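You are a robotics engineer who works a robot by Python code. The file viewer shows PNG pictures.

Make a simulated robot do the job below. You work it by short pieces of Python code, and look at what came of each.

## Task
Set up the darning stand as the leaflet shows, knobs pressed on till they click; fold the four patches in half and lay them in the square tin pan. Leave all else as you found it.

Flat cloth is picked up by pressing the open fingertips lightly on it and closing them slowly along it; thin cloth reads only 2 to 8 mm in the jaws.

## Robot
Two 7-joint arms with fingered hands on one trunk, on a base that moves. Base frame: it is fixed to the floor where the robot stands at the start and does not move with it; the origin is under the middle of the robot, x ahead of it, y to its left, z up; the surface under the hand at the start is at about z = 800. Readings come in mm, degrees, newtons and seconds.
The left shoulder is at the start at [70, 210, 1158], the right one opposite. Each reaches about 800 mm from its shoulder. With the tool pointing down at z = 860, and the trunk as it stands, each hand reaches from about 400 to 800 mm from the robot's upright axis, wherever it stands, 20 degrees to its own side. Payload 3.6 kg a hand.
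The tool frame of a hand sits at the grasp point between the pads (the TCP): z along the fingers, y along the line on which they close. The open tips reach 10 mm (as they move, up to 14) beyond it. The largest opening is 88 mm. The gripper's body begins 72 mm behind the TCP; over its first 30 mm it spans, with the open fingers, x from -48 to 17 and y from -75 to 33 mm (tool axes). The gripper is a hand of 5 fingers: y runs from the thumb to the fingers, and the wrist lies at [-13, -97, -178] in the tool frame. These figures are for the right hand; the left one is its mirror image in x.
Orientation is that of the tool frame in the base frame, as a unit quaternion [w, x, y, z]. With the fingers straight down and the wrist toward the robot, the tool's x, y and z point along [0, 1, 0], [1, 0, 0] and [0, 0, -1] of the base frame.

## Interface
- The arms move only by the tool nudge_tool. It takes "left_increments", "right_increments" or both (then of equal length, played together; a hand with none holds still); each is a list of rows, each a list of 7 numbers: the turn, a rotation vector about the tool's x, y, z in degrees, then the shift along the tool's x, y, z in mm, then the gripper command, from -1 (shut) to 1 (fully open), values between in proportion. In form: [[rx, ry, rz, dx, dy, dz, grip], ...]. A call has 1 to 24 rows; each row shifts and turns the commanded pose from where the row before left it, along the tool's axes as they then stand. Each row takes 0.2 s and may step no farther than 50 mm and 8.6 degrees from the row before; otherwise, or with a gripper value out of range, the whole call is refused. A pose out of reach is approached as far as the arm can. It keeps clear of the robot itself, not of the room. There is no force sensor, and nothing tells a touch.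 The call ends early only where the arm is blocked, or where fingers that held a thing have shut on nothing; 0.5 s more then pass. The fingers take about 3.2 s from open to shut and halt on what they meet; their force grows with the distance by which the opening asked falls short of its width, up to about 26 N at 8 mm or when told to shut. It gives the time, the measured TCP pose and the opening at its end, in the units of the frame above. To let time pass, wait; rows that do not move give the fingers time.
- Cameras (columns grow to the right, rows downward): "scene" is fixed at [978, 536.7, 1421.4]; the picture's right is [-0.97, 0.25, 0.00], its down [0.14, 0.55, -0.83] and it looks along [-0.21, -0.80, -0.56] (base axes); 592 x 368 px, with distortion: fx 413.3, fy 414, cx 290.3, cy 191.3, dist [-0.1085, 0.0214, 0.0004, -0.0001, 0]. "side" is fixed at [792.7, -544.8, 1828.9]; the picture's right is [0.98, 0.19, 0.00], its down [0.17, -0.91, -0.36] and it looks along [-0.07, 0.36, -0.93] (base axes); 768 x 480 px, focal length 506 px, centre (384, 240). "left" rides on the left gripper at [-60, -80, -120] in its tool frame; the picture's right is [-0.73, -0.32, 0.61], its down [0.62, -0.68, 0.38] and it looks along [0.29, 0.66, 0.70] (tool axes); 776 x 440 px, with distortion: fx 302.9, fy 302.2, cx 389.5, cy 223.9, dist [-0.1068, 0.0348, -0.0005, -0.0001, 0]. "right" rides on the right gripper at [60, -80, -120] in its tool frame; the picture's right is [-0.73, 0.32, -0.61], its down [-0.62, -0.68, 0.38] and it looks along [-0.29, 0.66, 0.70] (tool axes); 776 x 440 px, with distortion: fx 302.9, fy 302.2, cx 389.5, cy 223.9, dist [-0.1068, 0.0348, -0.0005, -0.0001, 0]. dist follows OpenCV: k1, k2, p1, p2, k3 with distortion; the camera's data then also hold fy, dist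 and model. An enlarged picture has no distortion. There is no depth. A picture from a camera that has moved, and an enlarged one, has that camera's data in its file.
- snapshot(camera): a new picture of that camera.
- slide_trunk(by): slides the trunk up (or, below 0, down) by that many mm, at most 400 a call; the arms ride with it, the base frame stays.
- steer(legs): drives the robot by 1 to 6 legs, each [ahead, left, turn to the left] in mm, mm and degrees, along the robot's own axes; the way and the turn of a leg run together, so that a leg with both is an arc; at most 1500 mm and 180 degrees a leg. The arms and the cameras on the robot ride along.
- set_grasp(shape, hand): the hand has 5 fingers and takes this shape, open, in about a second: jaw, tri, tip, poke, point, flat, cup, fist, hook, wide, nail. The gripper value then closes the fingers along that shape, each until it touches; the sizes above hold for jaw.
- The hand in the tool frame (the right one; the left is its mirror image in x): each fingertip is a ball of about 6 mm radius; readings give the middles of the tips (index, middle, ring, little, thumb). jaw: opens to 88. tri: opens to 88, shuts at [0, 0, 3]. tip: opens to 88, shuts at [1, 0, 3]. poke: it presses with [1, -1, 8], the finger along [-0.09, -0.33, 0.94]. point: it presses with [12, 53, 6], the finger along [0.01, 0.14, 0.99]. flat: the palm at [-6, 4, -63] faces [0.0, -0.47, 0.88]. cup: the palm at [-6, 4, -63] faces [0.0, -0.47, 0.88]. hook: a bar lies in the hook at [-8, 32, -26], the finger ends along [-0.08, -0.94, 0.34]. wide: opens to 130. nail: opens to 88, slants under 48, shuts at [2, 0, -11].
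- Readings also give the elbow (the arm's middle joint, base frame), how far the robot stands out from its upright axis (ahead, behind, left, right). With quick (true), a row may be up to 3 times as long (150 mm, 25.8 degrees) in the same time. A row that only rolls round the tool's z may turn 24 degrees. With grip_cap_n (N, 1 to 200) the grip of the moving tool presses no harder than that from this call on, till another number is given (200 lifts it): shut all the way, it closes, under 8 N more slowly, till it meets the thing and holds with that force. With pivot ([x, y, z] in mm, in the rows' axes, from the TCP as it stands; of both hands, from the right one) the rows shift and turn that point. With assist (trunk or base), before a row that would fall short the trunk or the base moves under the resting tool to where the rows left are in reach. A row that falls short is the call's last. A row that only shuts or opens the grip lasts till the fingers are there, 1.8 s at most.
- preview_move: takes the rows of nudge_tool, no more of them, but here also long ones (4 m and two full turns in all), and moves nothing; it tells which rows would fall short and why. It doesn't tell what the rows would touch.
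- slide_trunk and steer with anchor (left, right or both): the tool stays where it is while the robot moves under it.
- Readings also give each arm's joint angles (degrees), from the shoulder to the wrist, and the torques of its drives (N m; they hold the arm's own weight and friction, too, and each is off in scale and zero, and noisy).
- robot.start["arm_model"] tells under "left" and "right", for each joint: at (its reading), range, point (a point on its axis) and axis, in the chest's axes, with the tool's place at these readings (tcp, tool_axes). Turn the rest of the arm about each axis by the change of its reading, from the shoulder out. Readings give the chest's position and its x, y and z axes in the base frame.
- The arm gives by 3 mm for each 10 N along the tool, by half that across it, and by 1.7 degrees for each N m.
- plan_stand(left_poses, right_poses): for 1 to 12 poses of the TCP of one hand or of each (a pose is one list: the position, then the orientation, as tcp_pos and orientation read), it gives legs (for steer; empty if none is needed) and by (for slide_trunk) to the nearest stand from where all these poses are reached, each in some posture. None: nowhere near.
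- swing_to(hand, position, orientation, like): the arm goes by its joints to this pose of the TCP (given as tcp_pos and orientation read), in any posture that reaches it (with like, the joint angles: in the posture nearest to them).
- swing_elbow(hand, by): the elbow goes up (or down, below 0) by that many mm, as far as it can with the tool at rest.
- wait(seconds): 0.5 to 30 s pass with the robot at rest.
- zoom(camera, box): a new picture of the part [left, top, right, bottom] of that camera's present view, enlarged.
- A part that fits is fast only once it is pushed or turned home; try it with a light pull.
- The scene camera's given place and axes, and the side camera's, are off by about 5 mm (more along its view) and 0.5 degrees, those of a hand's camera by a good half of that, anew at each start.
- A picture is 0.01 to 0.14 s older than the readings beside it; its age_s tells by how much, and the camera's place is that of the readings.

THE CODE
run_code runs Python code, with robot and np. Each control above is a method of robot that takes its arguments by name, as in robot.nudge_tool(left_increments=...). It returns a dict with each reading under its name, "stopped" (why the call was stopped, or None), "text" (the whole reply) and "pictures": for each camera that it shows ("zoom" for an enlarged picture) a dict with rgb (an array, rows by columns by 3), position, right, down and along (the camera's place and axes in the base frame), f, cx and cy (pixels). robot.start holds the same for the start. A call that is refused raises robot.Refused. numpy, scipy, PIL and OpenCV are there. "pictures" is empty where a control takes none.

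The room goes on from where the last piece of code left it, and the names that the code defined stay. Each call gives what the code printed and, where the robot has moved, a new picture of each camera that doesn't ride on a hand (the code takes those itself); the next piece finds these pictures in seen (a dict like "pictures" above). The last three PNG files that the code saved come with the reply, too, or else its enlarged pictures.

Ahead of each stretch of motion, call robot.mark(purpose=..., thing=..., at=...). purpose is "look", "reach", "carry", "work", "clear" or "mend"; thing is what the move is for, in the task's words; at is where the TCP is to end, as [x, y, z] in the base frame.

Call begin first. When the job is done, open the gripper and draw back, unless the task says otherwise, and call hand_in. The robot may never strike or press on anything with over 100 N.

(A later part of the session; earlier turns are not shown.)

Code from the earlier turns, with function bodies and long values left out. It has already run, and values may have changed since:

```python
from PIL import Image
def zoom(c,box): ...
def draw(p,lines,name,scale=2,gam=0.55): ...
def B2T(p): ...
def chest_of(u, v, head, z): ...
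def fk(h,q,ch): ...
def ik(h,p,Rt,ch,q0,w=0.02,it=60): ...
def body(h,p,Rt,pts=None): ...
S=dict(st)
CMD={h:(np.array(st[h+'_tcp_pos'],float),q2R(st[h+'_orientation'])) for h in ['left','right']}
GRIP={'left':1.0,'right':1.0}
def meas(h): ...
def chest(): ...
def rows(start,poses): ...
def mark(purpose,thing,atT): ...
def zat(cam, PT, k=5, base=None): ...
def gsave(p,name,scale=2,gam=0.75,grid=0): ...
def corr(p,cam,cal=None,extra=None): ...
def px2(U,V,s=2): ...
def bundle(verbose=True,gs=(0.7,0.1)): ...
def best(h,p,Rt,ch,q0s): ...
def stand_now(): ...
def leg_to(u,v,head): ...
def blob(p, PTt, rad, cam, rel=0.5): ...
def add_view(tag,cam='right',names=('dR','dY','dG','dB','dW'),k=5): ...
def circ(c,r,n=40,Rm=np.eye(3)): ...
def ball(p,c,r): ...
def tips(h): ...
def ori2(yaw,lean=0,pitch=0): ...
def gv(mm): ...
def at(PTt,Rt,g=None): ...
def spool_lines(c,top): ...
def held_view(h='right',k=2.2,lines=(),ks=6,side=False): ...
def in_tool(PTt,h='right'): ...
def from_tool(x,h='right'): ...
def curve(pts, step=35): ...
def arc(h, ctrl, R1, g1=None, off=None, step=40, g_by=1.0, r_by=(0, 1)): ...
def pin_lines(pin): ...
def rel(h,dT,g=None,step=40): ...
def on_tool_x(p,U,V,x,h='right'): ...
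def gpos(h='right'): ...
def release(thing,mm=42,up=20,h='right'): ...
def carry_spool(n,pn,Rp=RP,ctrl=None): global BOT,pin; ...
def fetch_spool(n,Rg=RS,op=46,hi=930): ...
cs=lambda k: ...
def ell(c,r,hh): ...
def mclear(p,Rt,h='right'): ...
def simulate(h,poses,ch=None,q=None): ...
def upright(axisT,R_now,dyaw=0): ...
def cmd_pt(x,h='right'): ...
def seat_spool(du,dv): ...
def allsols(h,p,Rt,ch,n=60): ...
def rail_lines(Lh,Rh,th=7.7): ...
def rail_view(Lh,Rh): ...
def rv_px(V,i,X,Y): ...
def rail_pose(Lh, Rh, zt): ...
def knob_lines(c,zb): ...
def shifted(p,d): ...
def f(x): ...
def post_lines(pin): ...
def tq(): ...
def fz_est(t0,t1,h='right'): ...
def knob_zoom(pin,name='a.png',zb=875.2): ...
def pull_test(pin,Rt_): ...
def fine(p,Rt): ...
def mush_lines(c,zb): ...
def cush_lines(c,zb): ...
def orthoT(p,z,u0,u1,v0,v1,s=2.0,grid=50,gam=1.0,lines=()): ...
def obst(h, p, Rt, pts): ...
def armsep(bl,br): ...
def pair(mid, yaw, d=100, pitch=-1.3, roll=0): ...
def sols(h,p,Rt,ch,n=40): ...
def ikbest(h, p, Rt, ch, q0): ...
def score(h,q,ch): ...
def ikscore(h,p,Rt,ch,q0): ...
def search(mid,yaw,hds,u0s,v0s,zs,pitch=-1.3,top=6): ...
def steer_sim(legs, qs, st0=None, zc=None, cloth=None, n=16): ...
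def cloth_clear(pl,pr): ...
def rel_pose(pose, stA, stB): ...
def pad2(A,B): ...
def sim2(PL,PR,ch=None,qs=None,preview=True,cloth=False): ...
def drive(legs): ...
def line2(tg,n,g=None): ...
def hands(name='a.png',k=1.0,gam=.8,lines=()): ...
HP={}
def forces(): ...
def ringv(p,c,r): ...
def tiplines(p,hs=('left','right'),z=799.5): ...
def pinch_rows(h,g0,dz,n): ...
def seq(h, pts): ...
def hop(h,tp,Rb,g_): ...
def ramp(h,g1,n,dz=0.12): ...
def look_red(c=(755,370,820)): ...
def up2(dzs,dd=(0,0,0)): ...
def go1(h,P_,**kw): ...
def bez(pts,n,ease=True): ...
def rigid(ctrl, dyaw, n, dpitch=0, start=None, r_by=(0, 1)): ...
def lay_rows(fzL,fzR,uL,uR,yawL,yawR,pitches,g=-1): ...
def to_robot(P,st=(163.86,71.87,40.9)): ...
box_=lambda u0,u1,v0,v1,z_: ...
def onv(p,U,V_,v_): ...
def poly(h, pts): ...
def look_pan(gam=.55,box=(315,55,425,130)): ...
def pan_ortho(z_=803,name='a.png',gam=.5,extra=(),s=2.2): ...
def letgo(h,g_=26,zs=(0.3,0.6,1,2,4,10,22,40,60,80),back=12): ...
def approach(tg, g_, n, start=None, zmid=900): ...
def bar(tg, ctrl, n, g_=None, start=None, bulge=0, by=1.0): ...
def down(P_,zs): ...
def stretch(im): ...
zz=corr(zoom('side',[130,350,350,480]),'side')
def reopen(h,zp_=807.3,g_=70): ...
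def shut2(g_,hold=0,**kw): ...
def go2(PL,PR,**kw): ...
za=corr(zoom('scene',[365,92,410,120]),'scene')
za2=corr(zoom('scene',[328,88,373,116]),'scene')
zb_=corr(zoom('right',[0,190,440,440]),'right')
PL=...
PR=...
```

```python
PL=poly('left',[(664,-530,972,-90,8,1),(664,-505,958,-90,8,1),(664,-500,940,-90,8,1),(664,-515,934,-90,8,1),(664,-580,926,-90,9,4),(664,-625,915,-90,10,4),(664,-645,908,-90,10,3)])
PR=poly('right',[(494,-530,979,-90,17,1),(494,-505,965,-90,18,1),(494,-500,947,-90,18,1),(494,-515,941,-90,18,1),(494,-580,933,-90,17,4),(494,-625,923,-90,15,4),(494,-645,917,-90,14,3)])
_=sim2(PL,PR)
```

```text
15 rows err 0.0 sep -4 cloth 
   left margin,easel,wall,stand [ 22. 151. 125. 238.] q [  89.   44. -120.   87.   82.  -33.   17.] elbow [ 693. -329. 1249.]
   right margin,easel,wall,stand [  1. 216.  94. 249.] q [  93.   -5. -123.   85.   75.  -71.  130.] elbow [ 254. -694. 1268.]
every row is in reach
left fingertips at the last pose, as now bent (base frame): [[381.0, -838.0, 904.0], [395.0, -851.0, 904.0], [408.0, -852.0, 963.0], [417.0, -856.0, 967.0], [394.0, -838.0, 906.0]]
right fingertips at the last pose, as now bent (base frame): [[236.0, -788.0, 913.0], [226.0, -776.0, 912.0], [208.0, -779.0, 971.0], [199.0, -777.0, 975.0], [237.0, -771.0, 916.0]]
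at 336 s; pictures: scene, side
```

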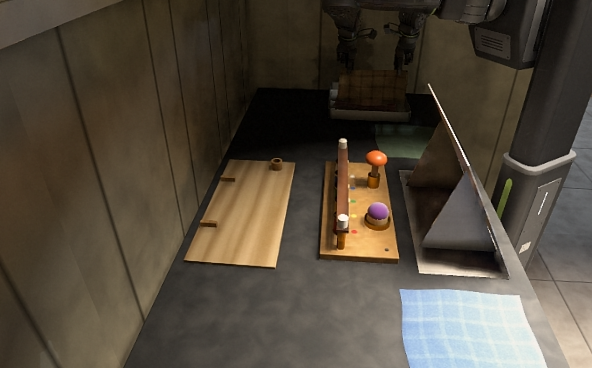

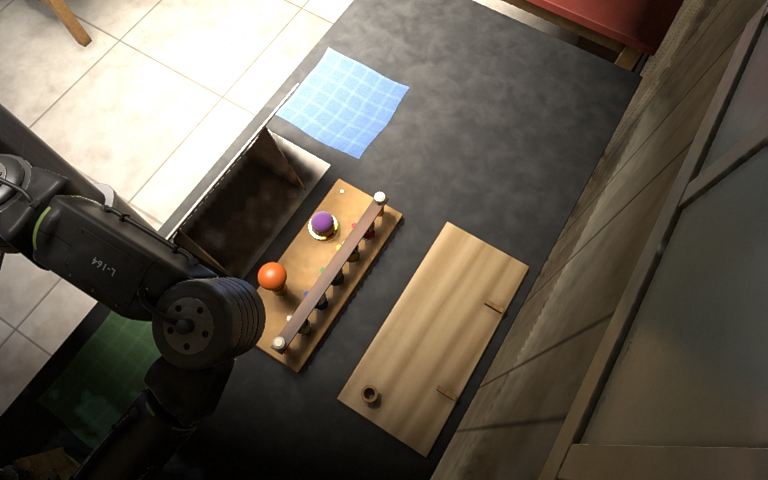

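```python
mark('carry','brown patch',[494,-709,826])
r=go2(PL,PR,grip_cap_n=8)
zp=look_pan();pan_ortho(804,'c.png')
```

```text
left t 339.3 tcpT [ 663.2 -646.2  908.8] err [-0.8 -1.2  0.8] rot [ 0.2 -0.2 -0.2] gap 0.0 q [  89.   45. -119.   88.   81.  -34.   17.] elbT [ 691.1 -326.9 1250. ]
right t 339.3 tcpT [ 492.9 -645.1  916. ] err [-1.1 -0.1 -1. ] rot [ 0.  -0.   0.1] gap 2.9 q [  87.   -1. -116.   86.   68.  -78.  128.] elbT [ 238.6 -704.2 1240. ]
at 339 s; pictures: scene, side, a.png, b.png, c.png
```

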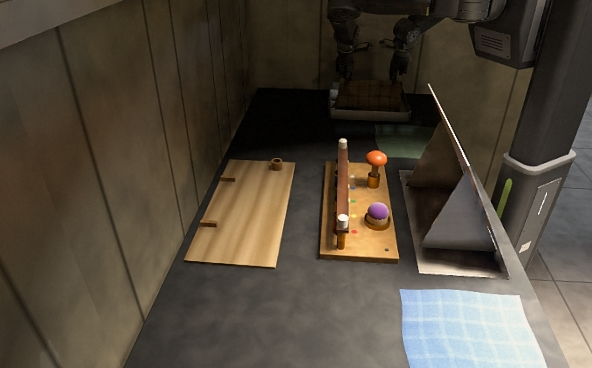

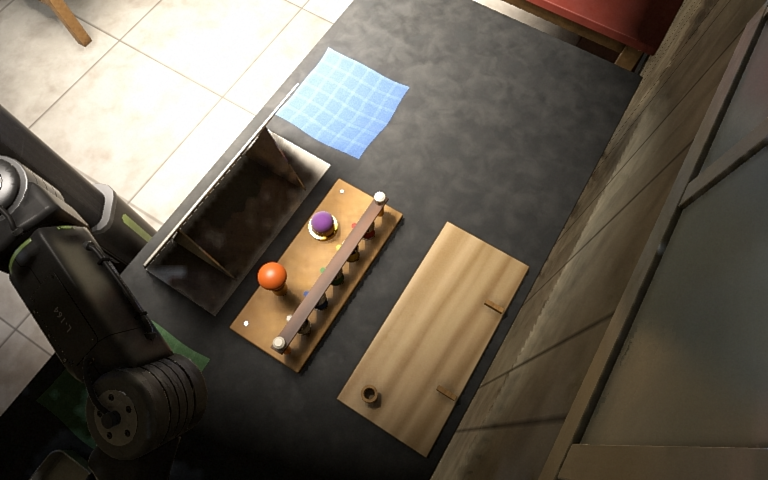

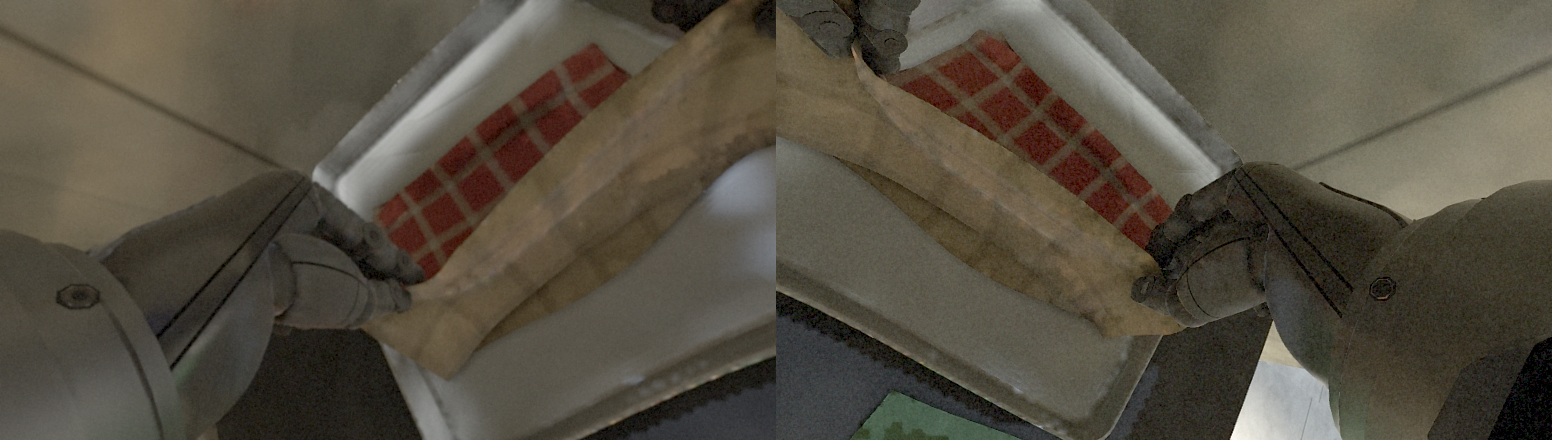

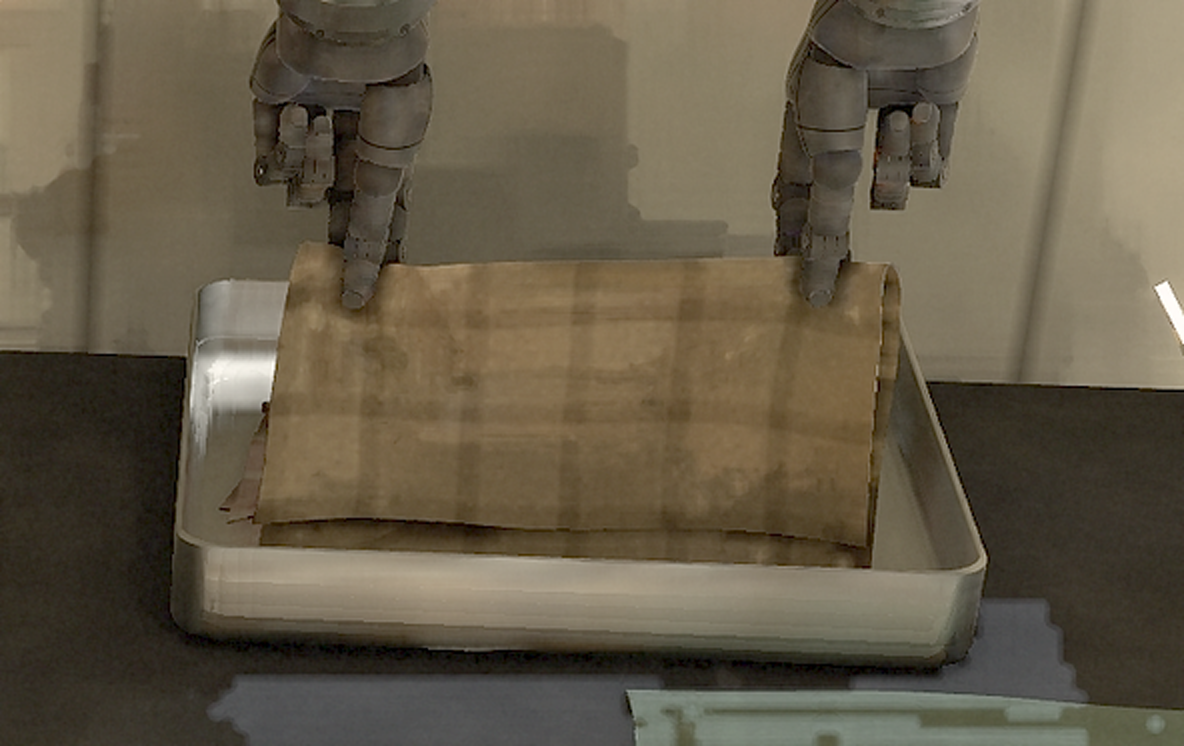

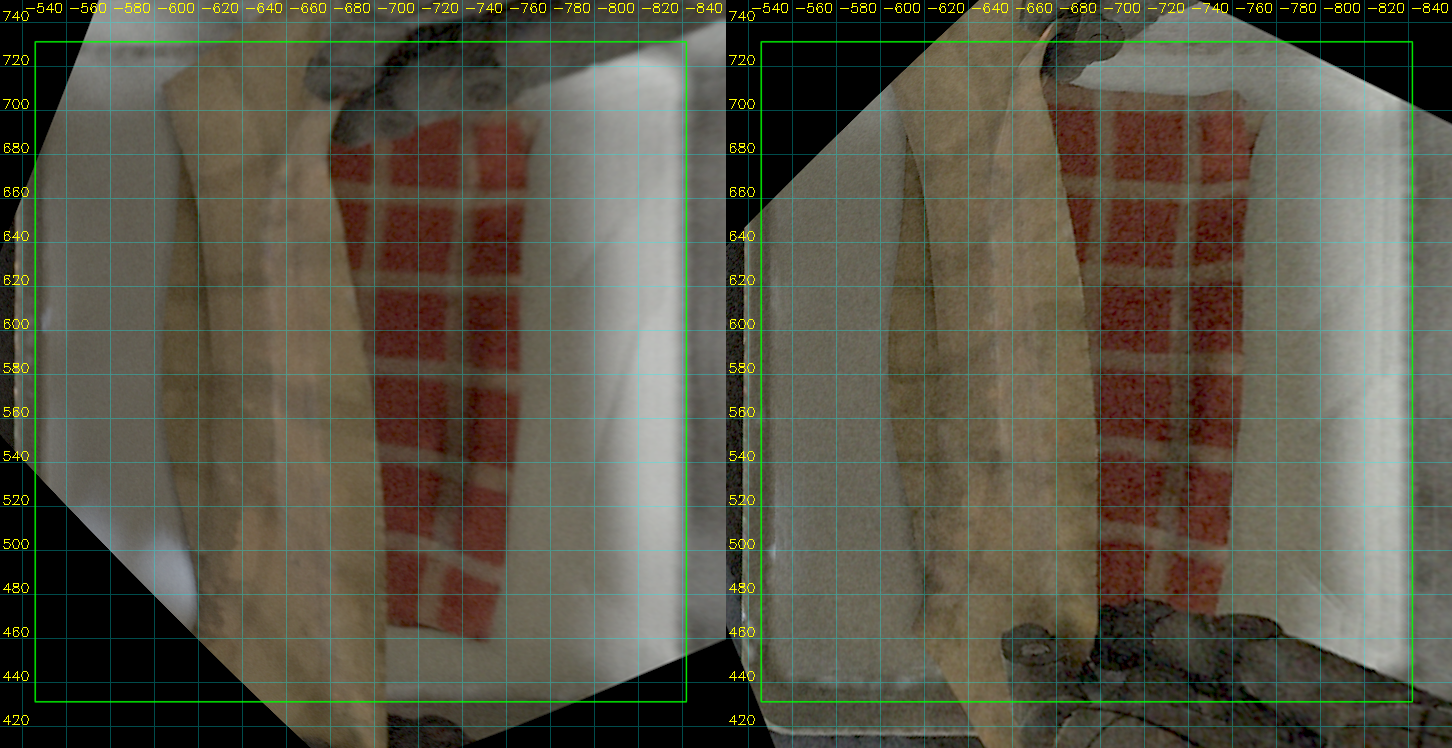

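```python
PL=poly('left',[(664,-640,894,-90,11,2),(664,-660,871,-90,13,2),(664,-680,848,-90,14,2),(664,-696,832,-90,15,2),(664,-702,825,-90,15,2)])
PR=poly('right',[(494,-640,901,-90,14,2),(494,-662,877,-90,15,2),(494,-684,852,-90,16,2),(494,-702,833,-90,17,2),(494,-708,825,-90,17,2)])
r=go2(PL,PR,grip_cap_n=8)
zp=look_pan();pan_ortho(808,'c.png')
```

```text
left t 342.7 tcpT [ 663.7 -702.7  826. ] err [-0.3 -0.7  1. ] rot [-0.  -0.2 -0. ] gap 0.0 q [  75.   26. -115.   56.   96.  -34.   -2.] elbT [ 637.5 -408.2 1183. ]
right t 342.7 tcpT [ 493.  -708.3  824.5] err [-1.  -0.3 -0.5] rot [-0.  -0.  -0.1] gap 2.9 q [  74.   -1. -117.   65.   64.  -66.  114.] elbT [ 227.4 -694.5 1174. ]
at 343 s; pictures: scene, side, a.png, b.png, c.png
```

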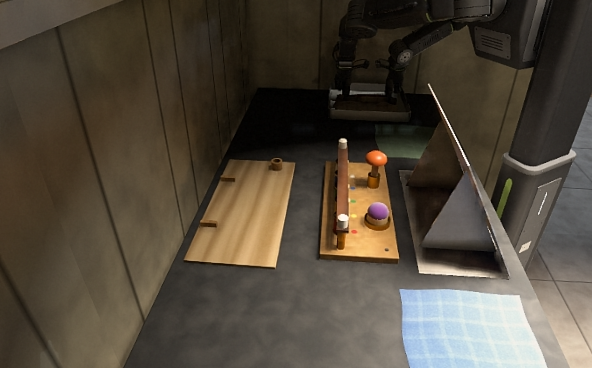

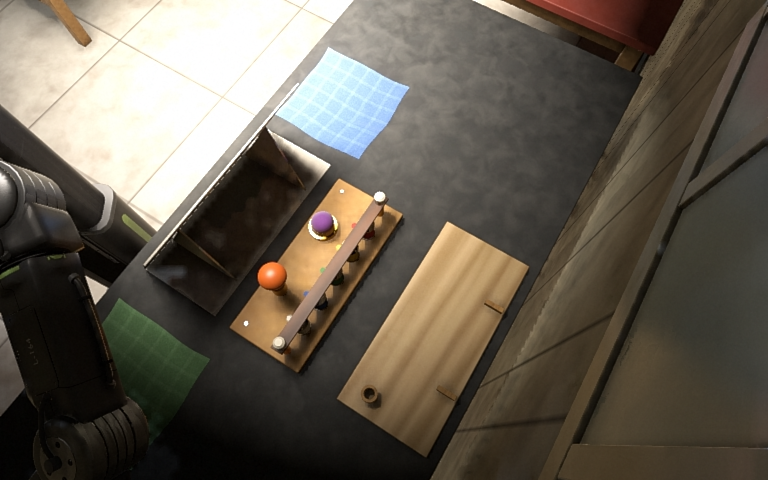

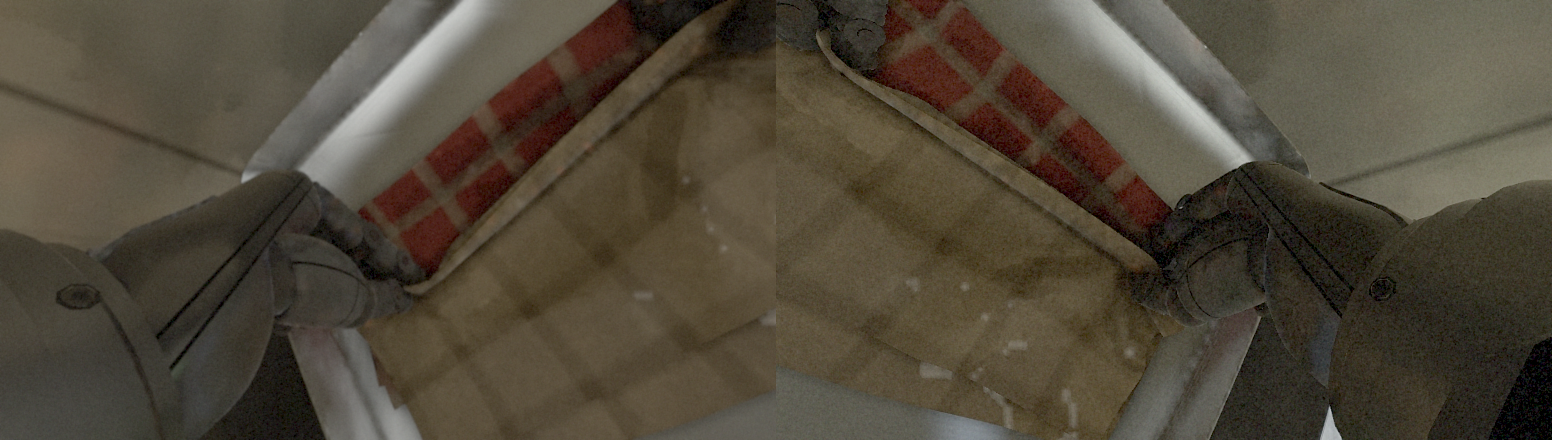

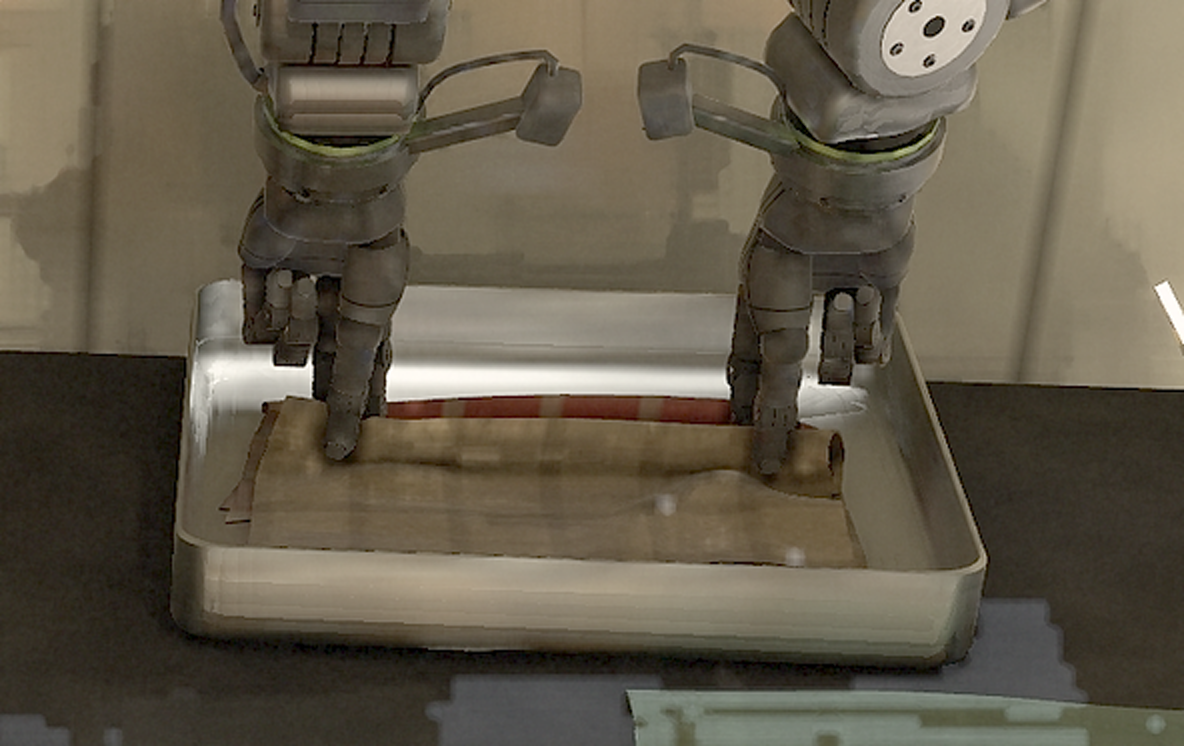

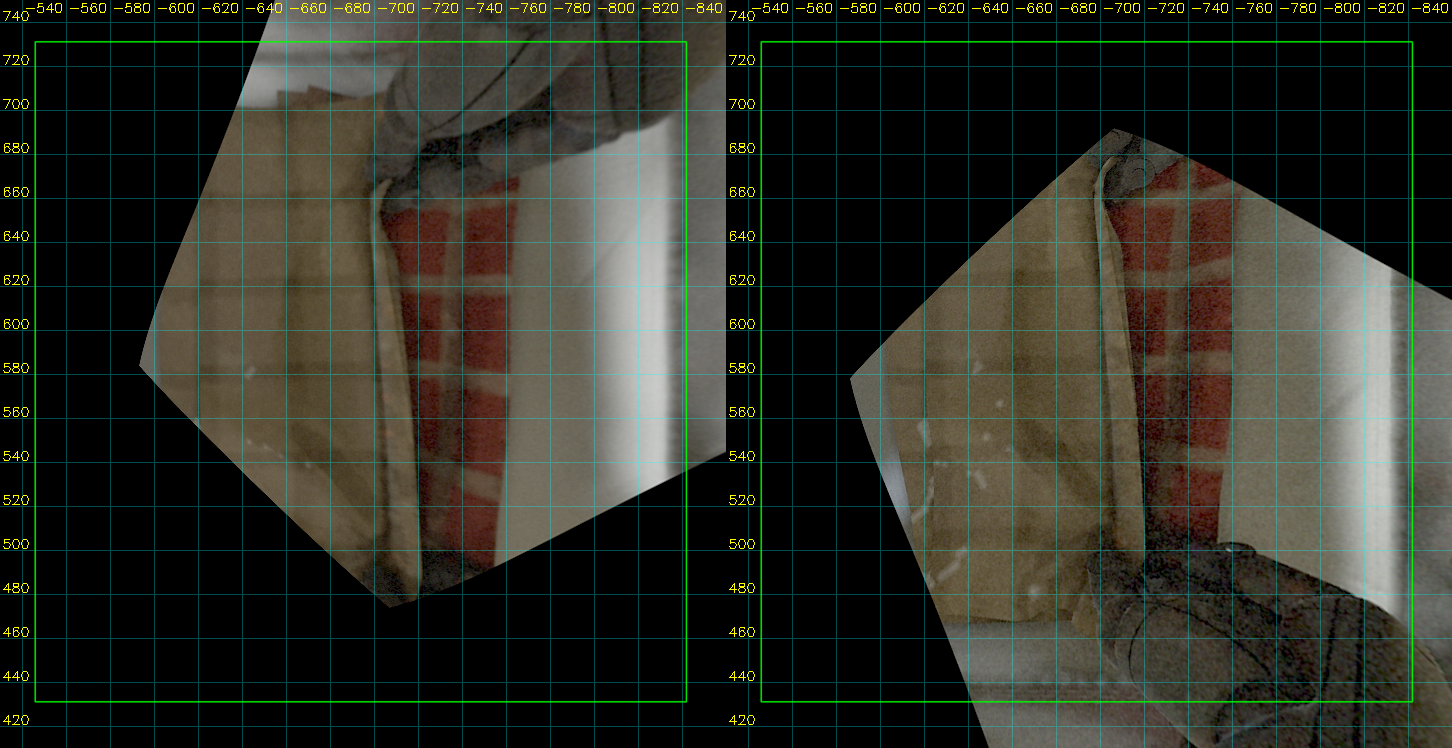

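```python
mark('clear','brown patch',[494,-690,905])
PL,PR=letgo('left',back=20),letgo('right',back=20)
r=go2(PL,PR,grip_cap_n=8)
zp=look_pan();pan_ortho(810,'c.png')
now=stand_now();q2={h:np.array(S[h+'_joint angles'],float) for h in ('left','right')}
tg=pair([431,-403,818],0,d=86,pitch=0)
for stG in [(-100,-330,-15),(-90,-330,-22),(-110,-380,-10),(-80,-380,-20)]:
    print(stG,steer_sim([leg_to(*stG)],q2))
    st={h:rel_pose(CMD[h],now,stG) for h in CMD};print([B2T(st[h][0]).round() for h in st])
    PL,PR=bar(tg,[[440,-400,910],[431,-403,885]],9,70,st,bulge=5,by=.9);_=sim2(PL,PR,chest_of(*stG,1268),q2)
```

```text
left t 346.1 tcpT [ 663.1 -682.4  905.7] err [-0.9 -0.4  0.7] rot [-0.1 -0.3 -0.2] gap 25.9 q [  87.   35. -118.   75.   91.  -39.    9.] elbT [ 671.5 -373.9 1243. ]
right t 346.1 tcpT [ 493.2 -688.   904. ] err [-0.8 -0.  -1. ] rot [-0.2  0.1 -0. ] gap 25.2 q [  84.    2. -114.   80.   69.  -73.  119.] elbT [ 222.3 -714.6 1229. ]
(-100, -330, -15) ({'left': [15.0, 113.0, 80.0], 'right': [114.0, 79.0, 210.0]}, 1000000000, 'umax', 162, array([-100., -330.,  -15.]))
[array([ 518., -289.,  905.]), array([ 396., -408.,  905.])]
9 rows err 0.0 sep -4 cloth 
   left margin,easel,wall,stand [ 18.   8. 441.  74.] q [  72.   32. -119.   95.   25.  -62.  113.] elbow [ 304.  -73. 1173.]
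   right margin,easel,wall,stand [  9. 118. 116. 213.] q [  78.   11. -128.   77.   34.  -38.   95.] elbow [ 186. -663. 1190.]
(-90, -330, -22) ({'left': [53.0, 108.0, 132.0], 'right': [171.0, 78.0, 248.0]}, 1000000000, 'umax', 162, array([ -90., -330.,  -22.]))
[array([ 529., -365.,  905.]), array([ 393., -468.,  905.])]
9 rows err 0.0 sep -4 cloth 
   left margin,easel,wall,stand [ 14.  31. 434.  94.] q [  71.   42. -119.  103.   21.  -66.  117.] elbow [ 332.  -72. 1174.]
   right margin,easel,wall,stand [  9. 164. 122. 243.] q [  77.    3. -128.   71.   37.  -36.   90.] elbow [ 171. -655. 1184.]
(-110, -380, -10) ({'left': [8.0, 113.0, 79.0], 'right': [123.0, 77.0, 219.0]}, 1000000000, 'umax', 160, array([-110., -380.,  -10.]))
[array([ 502., -285.,  905.]), array([ 391., -414.,  905.])]
9 rows err 0.0 sep -4 cloth 
   left margin,easel,wall,stand [ 23.   5. 441.  73.] q [  73.   33. -119.   93.   24.  -57.  107.] elbow [ 268.  -82. 1174.]
   right margin,easel,wall,stand [  9. 126. 100. 221.] q [  78.   10. -128.   77.   34.  -42.  100.] elbow [ 206. -680. 1190.]
(-80, -380, -20) ({'left': [71.0, 106.0, 156.0], 'right': [201.0, 75.0, 267.0]}, 1000000000, 'umax', 162, array([ -80., -380.,  -20.]))
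[array([ 539., -393.,  905.]), array([ 408., -501.,  905.])]
9 rows err 0.0 sep -4 cloth 
   left margin,easel,wall,stand [ 16.  38. 412.  94.] q [  69.   48. -118.  107.   17.  -64.  115.] elbow [ 320.  -74. 1176.]
   right margin,easel,wall,stand [  8. 181. 100. 257.] q [  78.   -0. -129.   74.   36.  -42.   97.] elbow [ 198. -678. 1185.]
at 346 s; pictures: scene, side, a.png, b.png, c.png
```

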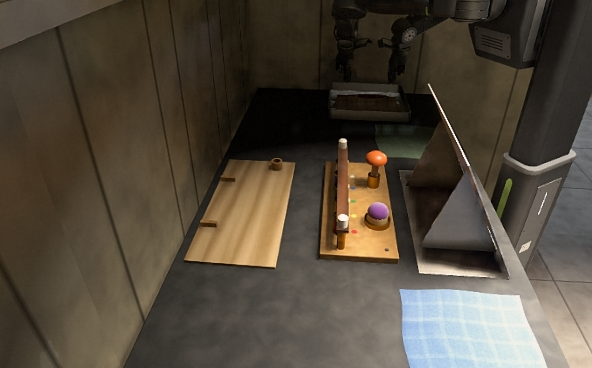

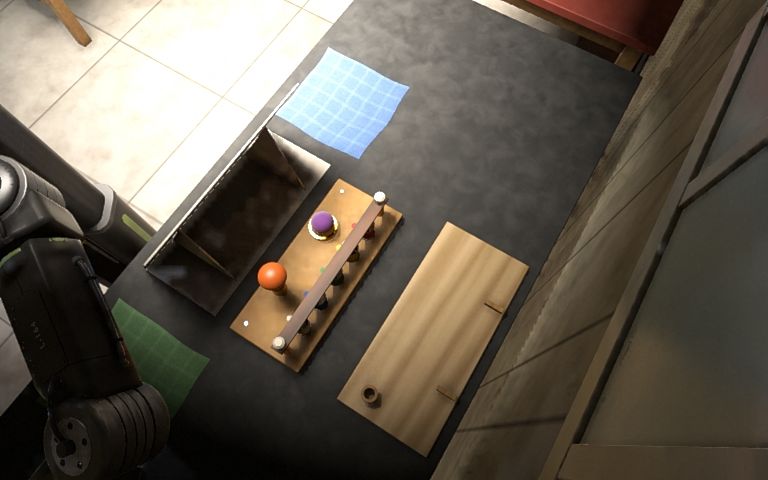

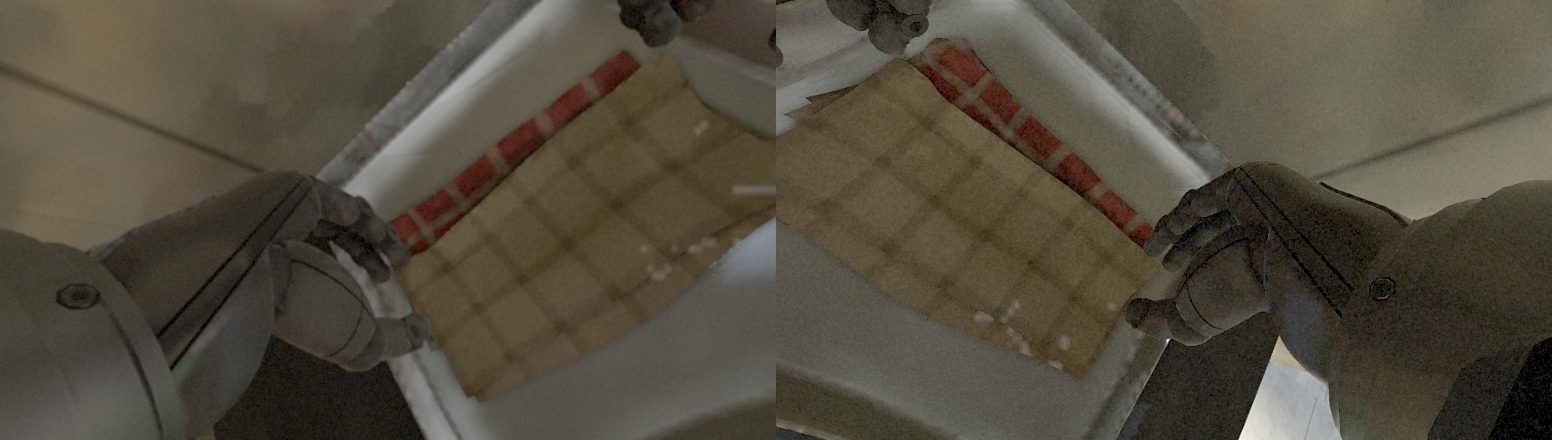

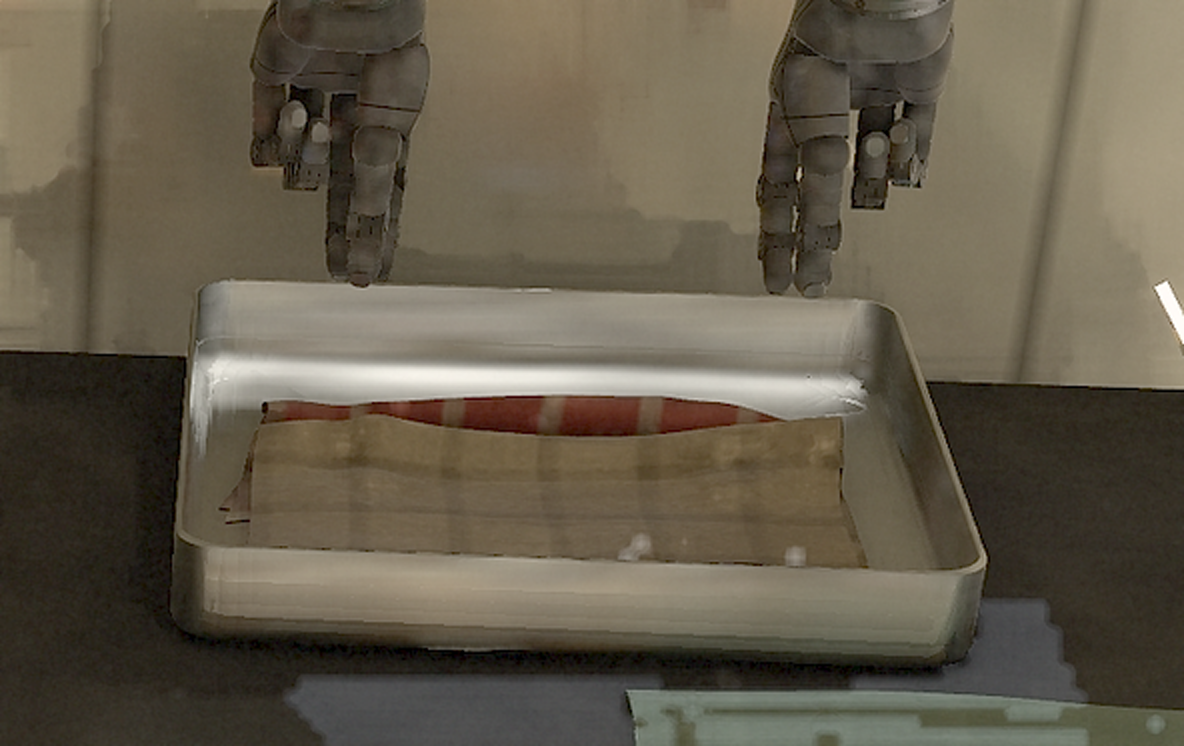

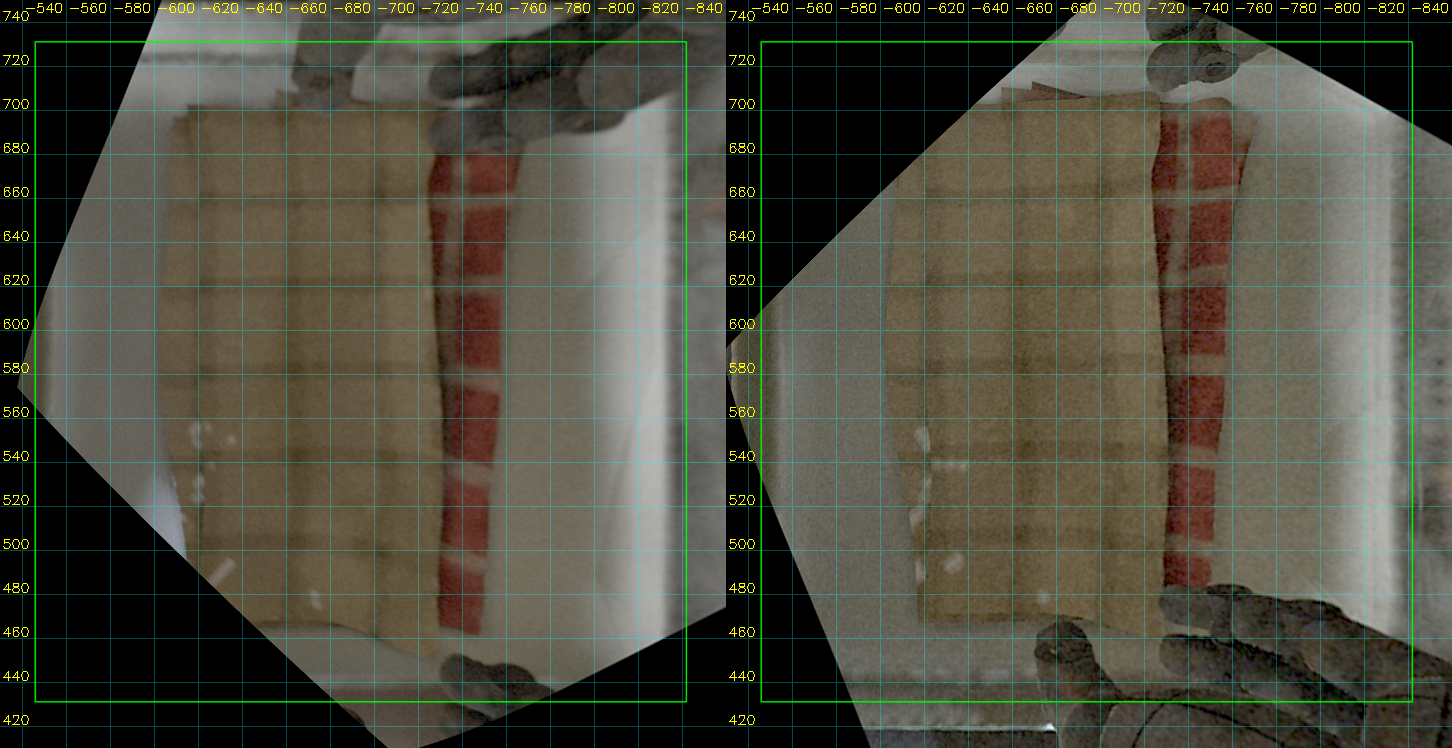

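```python
stG=(-85,-385,-21);print(steer_sim([leg_to(*stG)],q2))
mark('reach','green patch',[431,-489,808])
drive([leg_to(*stG)]);GRIP['left']=GRIP['right']=gv(26)
for h in ('left','right'): HP[h]=corr(robot.snapshot(camera=h)['pictures'][h],h)
Image.fromarray(np.hstack([orthoT(HP[h],800,290,590,-550,-250,s=2.4,grid=20,gam=.55) for h in ('left','right')])).save('a.png')
PL,PR=bar(tg,[[445,-415,910],[431,-405,885]],9,70,bulge=5,by=.9);PL=down(PL,[812.5,807.3]);PR=down(PR,[812.5,807.3]);_=sim2(PL,PR)
```

```text
({'left': [81.0, 105.0, 172.0], 'right': [215.0, 74.0, 280.0]}, 1000000000, 'umax', 161, array([ -85., -385.,  -21.]))
stand [ -85.5 -384.4  -20.7] chest z 1269.8
11 rows err 0.0 sep -4 cloth 
   left margin,easel,wall,stand [ 16.  45. 391.  97.] q [  68.   49. -119.  106.   15.  -63.  116.] elbow [ 320.  -80. 1173.]
   right margin,easel,wall,stand [  9. 191.  90. 269.] q [  76.   -3. -129.   71.   35.  -41.   97.] elbow [ 195. -674. 1176.]
every row is in reach
left fingertips at the last pose, as now bent (base frame): [[305.0, -462.0, 803.0], [311.0, -448.0, 803.0], [292.0, -427.0, 852.0], [294.0, -419.0, 858.0], [272.0, -442.0, 804.0]]
right fingertips at the last pose, as now bent (base frame): [[250.0, -610.0, 805.0], [244.0, -623.0, 805.0], [217.0, -627.0, 855.0], [212.0, -636.0, 860.0], [212.0, -603.0, 806.0]]
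at 349 s; pictures: scene, side, a.png
```

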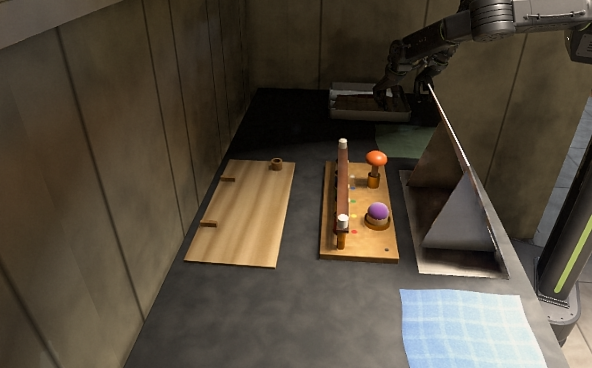

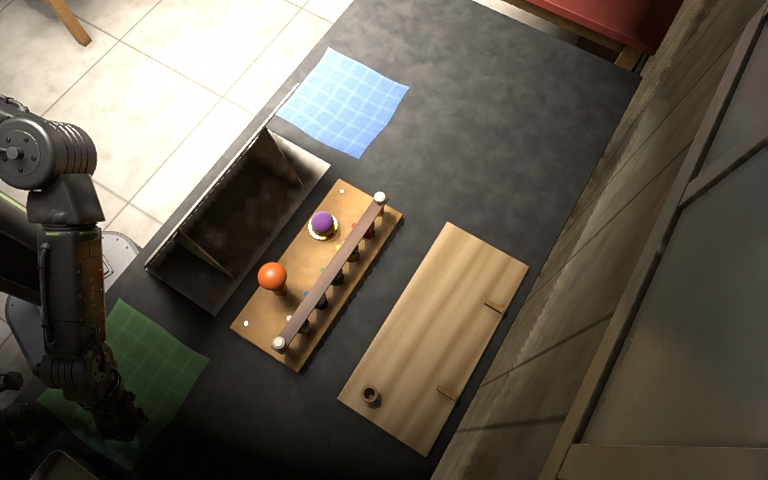

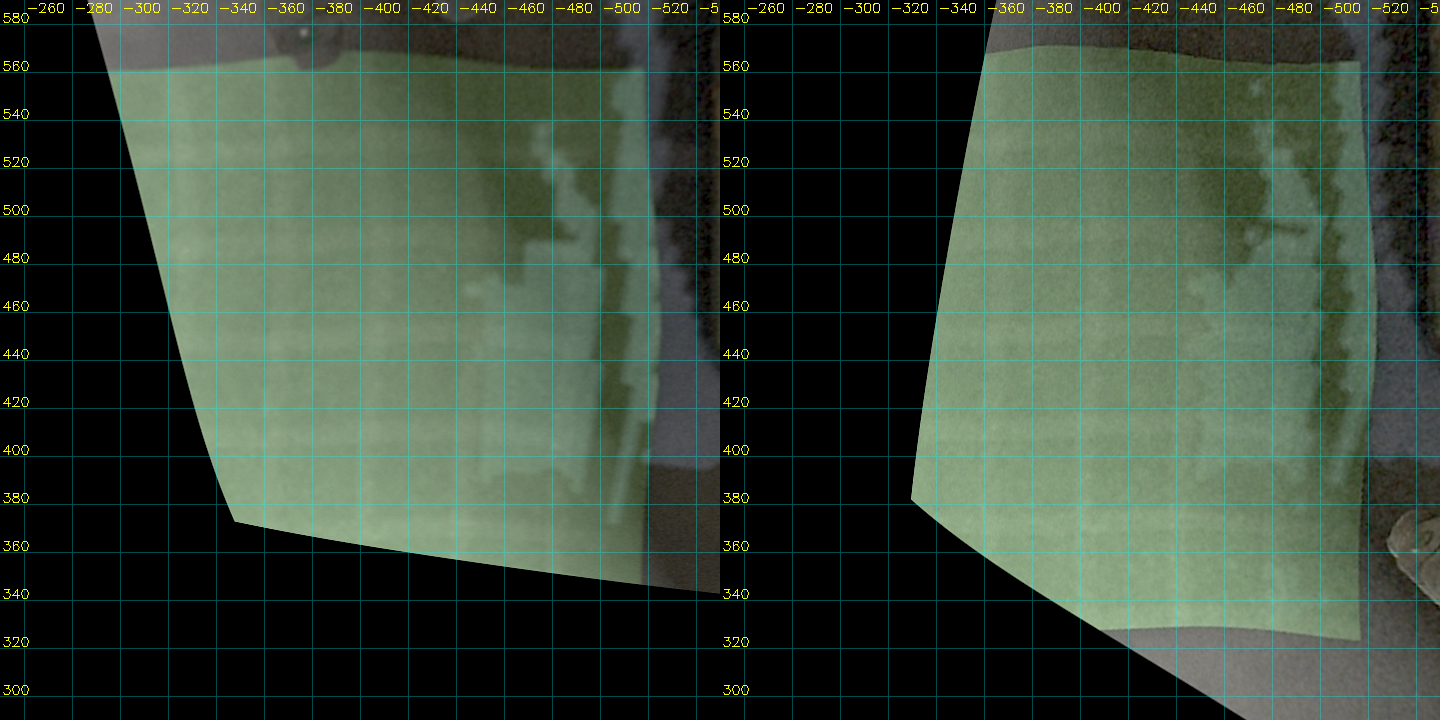

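```python
r=go2(PL,PR,grip_cap_n=10)
print(S['left_fingertips'],S['right_fingertips'])
ez=[B2T(meas(h)[0]-CMD[h][0])[2] for h in ('left','right')]
if not r.get('stopped') and min(ez)>1.6 and max(ez)<4:
    mark('work','green patch',[431,-489,808])
    r=shut2(30)
    print(S['left_fingertips'],S['right_fingertips'])
hands('a.png',k=1,gam=.6)
zz=corr(zoom('side',[20,290,230,480]),'side');draw(zz,[],'b.png',scale=1.5,gam=.5)
```

```text
Traceback (most recent call last):
  File "code160", line 1, in <module>
    r=go2(PL,PR,grip_cap_n=10)
  File "code142", line 9, in go2
    with contextlib.redirect_stdout(b_): r=_go2(PL,PR,**kw)
                                           ~~~~^^^^^^^^^^^^
  File "code98", line 8, in go2
    r=upd(robot.nudge_tool(left_increments=rows(CMD['left'],cl),right_increments=rows(CMD['right'],cr),**kw))
          ~~~~~~~~~~~~~~~~^^^^^^^^^^^^^^^^^^^^^^^^^^^^^^^^^^^^^^^^^^^^^^^^^^^^^^^^^^^^^^^^^^^^^^^^^^^^^^^^^^
Refused: row 5 steps farther than a row can; nothing moved
at 349 s; pictures: scene, side
```

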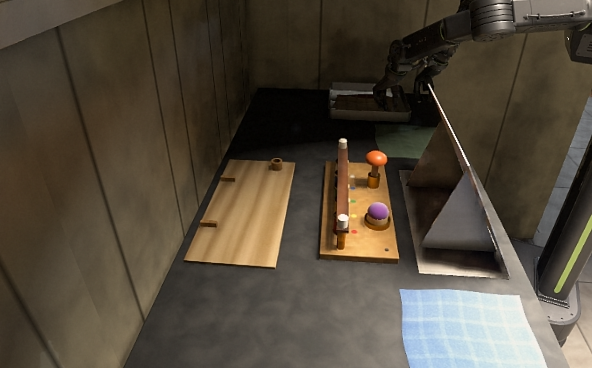

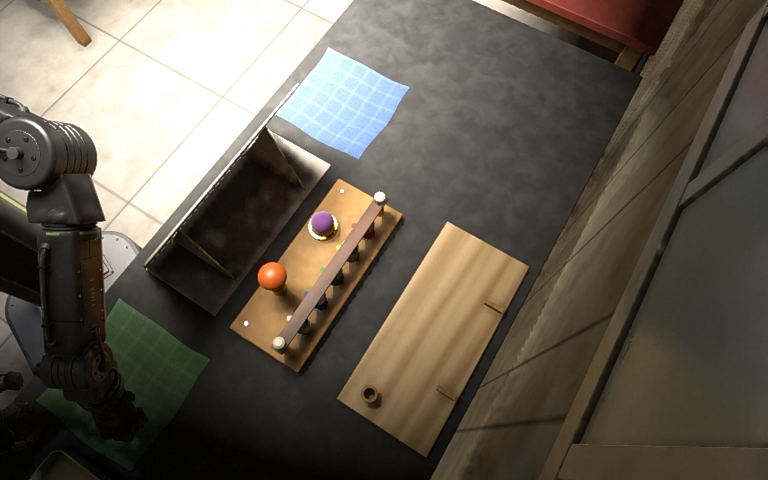

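```python
import inspect
def lim(PL,PR):
    for h,P_ in (('left',PL),('right',PR)):
        r_=np.array(rows(CMD[h],P_));print(h,len(r_),'max turn',np.linalg.norm(r_[:,:3],axis=1).max().round(2),'max step',np.linalg.norm(r_[:,3:6],axis=1).max().round(1))
for h in CMD: print(h,B2T(CMD[h][0]).round(1),(B2T(CMD[h][1].T).T).round(2))
print(stand_now())
tg=pair([431,-403,818],0,d=86,pitch=0)
PL,PR=bar(tg,[[445,-415,910],[431,-405,885]],13,70,bulge=5,by=.9)
PL=down(PL,[812.5,807.3]);PR=down(PR,[812.5,807.3])
lim(PL,PR);qs=sim2(PL,PR)
for a_,b_ in zip(PL,PR): print(B2T(a_[0]).round(),B2T(b_[0]).round(),round((a_[2]+1)*44))
pc=corr(robot.snapshot(camera='side')['pictures']['side'],'side')
Image.fromarray(orthoT(pc,801,250,800,-870,-200,s=1.6,gam=.8)).save('a.png')
```

```text
left [ 534.  -414.6  905.9] [[ 0.8  0.6 -0.1]
 [ 0.6 -0.8  0.2]
 [ 0.  -0.3 -1. ]]
right [ 400.1 -519.8  903.9] [[ 0.8  0.6 -0.2]
 [ 0.6 -0.8  0.2]
 [-0.  -0.3 -1. ]]
(np.float64(-85.46608573982047), np.float64(-384.40279419940964), np.float64(-20.7))
left 15 max turn 6.08 max step 17.8
right 15 max turn 6.13 max step 13.9
15 rows err 0.0 sep -4 cloth 
   left margin,easel,wall,stand [ 16.  44. 384.  98.] q [  67.   49. -118.  106.   15.  -63.  115.] elbow [ 318.  -79. 1171.]
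   right margin,easel,wall,stand [  8. 191.  89. 269.] q [  76.   -3. -129.   71.   35.  -41.   97.] elbow [ 195. -674. 1176.]
every row is in reach
left fingertips at the last pose, as now bent (base frame): [[306.0, -462.0, 804.0], [311.0, -448.0, 804.0], [292.0, -427.0, 852.0], [294.0, -419.0, 858.0], [272.0, -442.0, 804.0]]
right fingertips at the last pose, as now bent (base frame): [[250.0, -610.0, 805.0], [244.0, -623.0, 805.0], [217.0, -627.0, 855.0], [212.0, -636.0, 860.0], [212.0, -603.0, 806.0]]
[ 529. -405.  906.] [ 399. -517.  904.] 28
[ 523. -392.  906.] [ 398. -513.  905.] 31
[ 515. -377.  905.] [ 397. -509.  904.] 35
[ 505. -363.  903.] [ 398. -506.  902.] 39
[ 494. -349.  899.] [ 400. -503.  898.] 43
[ 482. -338.  893.] [ 403. -501.  892.] 48
[ 470. -329.  885.] [ 408. -499.  884.] 53
[ 459. -323.  874.] [ 413. -496.  874.] 58
[ 448. -319.  862.] [ 419. -494.  862.] 62
[ 439. -318.  850.] [ 425. -492.  850.] 66
[ 432. -318.  838.] [ 431. -490.  838.] 70
[ 431. -317.  827.] [ 431. -489.  827.] 70
[ 431. -317.  818.] [ 431. -489.  818.] 70
[ 431. -317.  812.] [ 431. -489.  812.] 70
[ 431. -317.  807.] [ 431. -489.  807.] 70
at 349 s; pictures: scene, side, a.png
```

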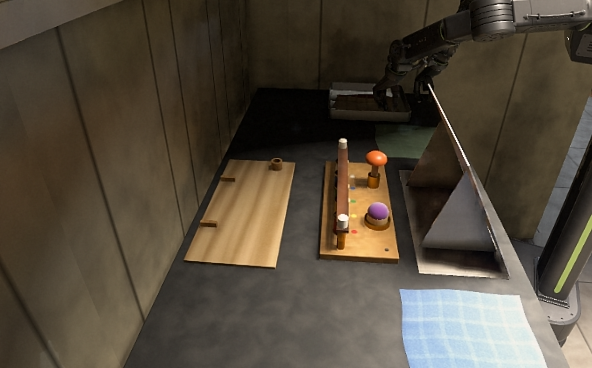

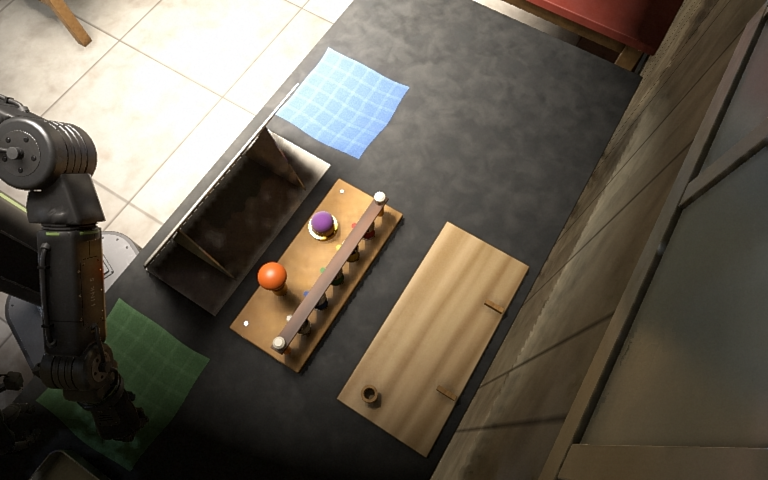

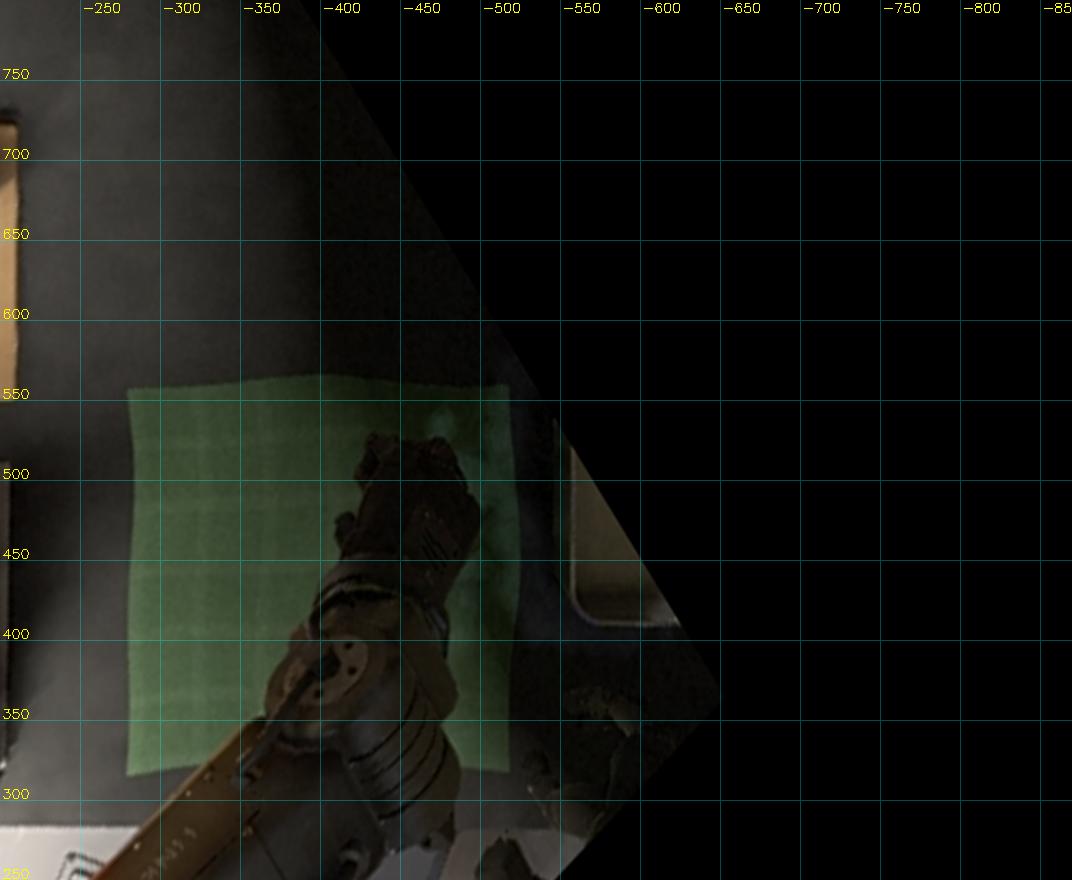

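```python
ch=chest();qs={h:np.array(S[h+'_joint angles'],float) for h in ('left','right')}
for a_,b_ in zip(PL,PR):
    bd={}
    for h,x in (('left',a_),('right',b_)):
        qs[h],e=ik(h,x[0],x[1],ch,qs[h]);pts=fk(h,qs[h],ch)[2];bd[h]=body(h,x[0],x[1],pts)
    print(round(armsep(bd['left'],bd['right'])),end=' ')
print()
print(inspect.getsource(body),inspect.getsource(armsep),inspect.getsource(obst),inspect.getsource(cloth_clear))
```

```text
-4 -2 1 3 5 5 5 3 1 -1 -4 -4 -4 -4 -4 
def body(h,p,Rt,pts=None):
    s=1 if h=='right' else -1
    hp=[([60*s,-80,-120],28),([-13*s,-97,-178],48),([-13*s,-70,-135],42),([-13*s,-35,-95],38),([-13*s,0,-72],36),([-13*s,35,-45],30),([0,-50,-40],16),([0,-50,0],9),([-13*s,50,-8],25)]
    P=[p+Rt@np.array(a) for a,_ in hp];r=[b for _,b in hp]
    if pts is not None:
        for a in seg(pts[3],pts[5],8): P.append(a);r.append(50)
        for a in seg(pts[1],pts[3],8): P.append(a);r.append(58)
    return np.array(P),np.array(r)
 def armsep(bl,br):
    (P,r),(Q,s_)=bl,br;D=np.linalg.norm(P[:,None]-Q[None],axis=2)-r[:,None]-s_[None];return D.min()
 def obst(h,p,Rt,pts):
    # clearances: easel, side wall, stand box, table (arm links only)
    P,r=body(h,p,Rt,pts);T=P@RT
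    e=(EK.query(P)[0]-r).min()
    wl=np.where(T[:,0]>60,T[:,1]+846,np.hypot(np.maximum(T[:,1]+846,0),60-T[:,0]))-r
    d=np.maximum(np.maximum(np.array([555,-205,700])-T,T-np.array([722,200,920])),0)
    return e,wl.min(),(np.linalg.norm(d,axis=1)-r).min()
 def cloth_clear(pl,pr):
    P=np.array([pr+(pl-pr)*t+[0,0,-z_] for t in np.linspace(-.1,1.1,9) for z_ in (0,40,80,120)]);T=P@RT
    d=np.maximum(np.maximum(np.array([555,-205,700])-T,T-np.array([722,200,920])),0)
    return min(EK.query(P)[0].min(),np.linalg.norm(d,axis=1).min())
at 349 s; pictures: none, as the robot has not moved
```

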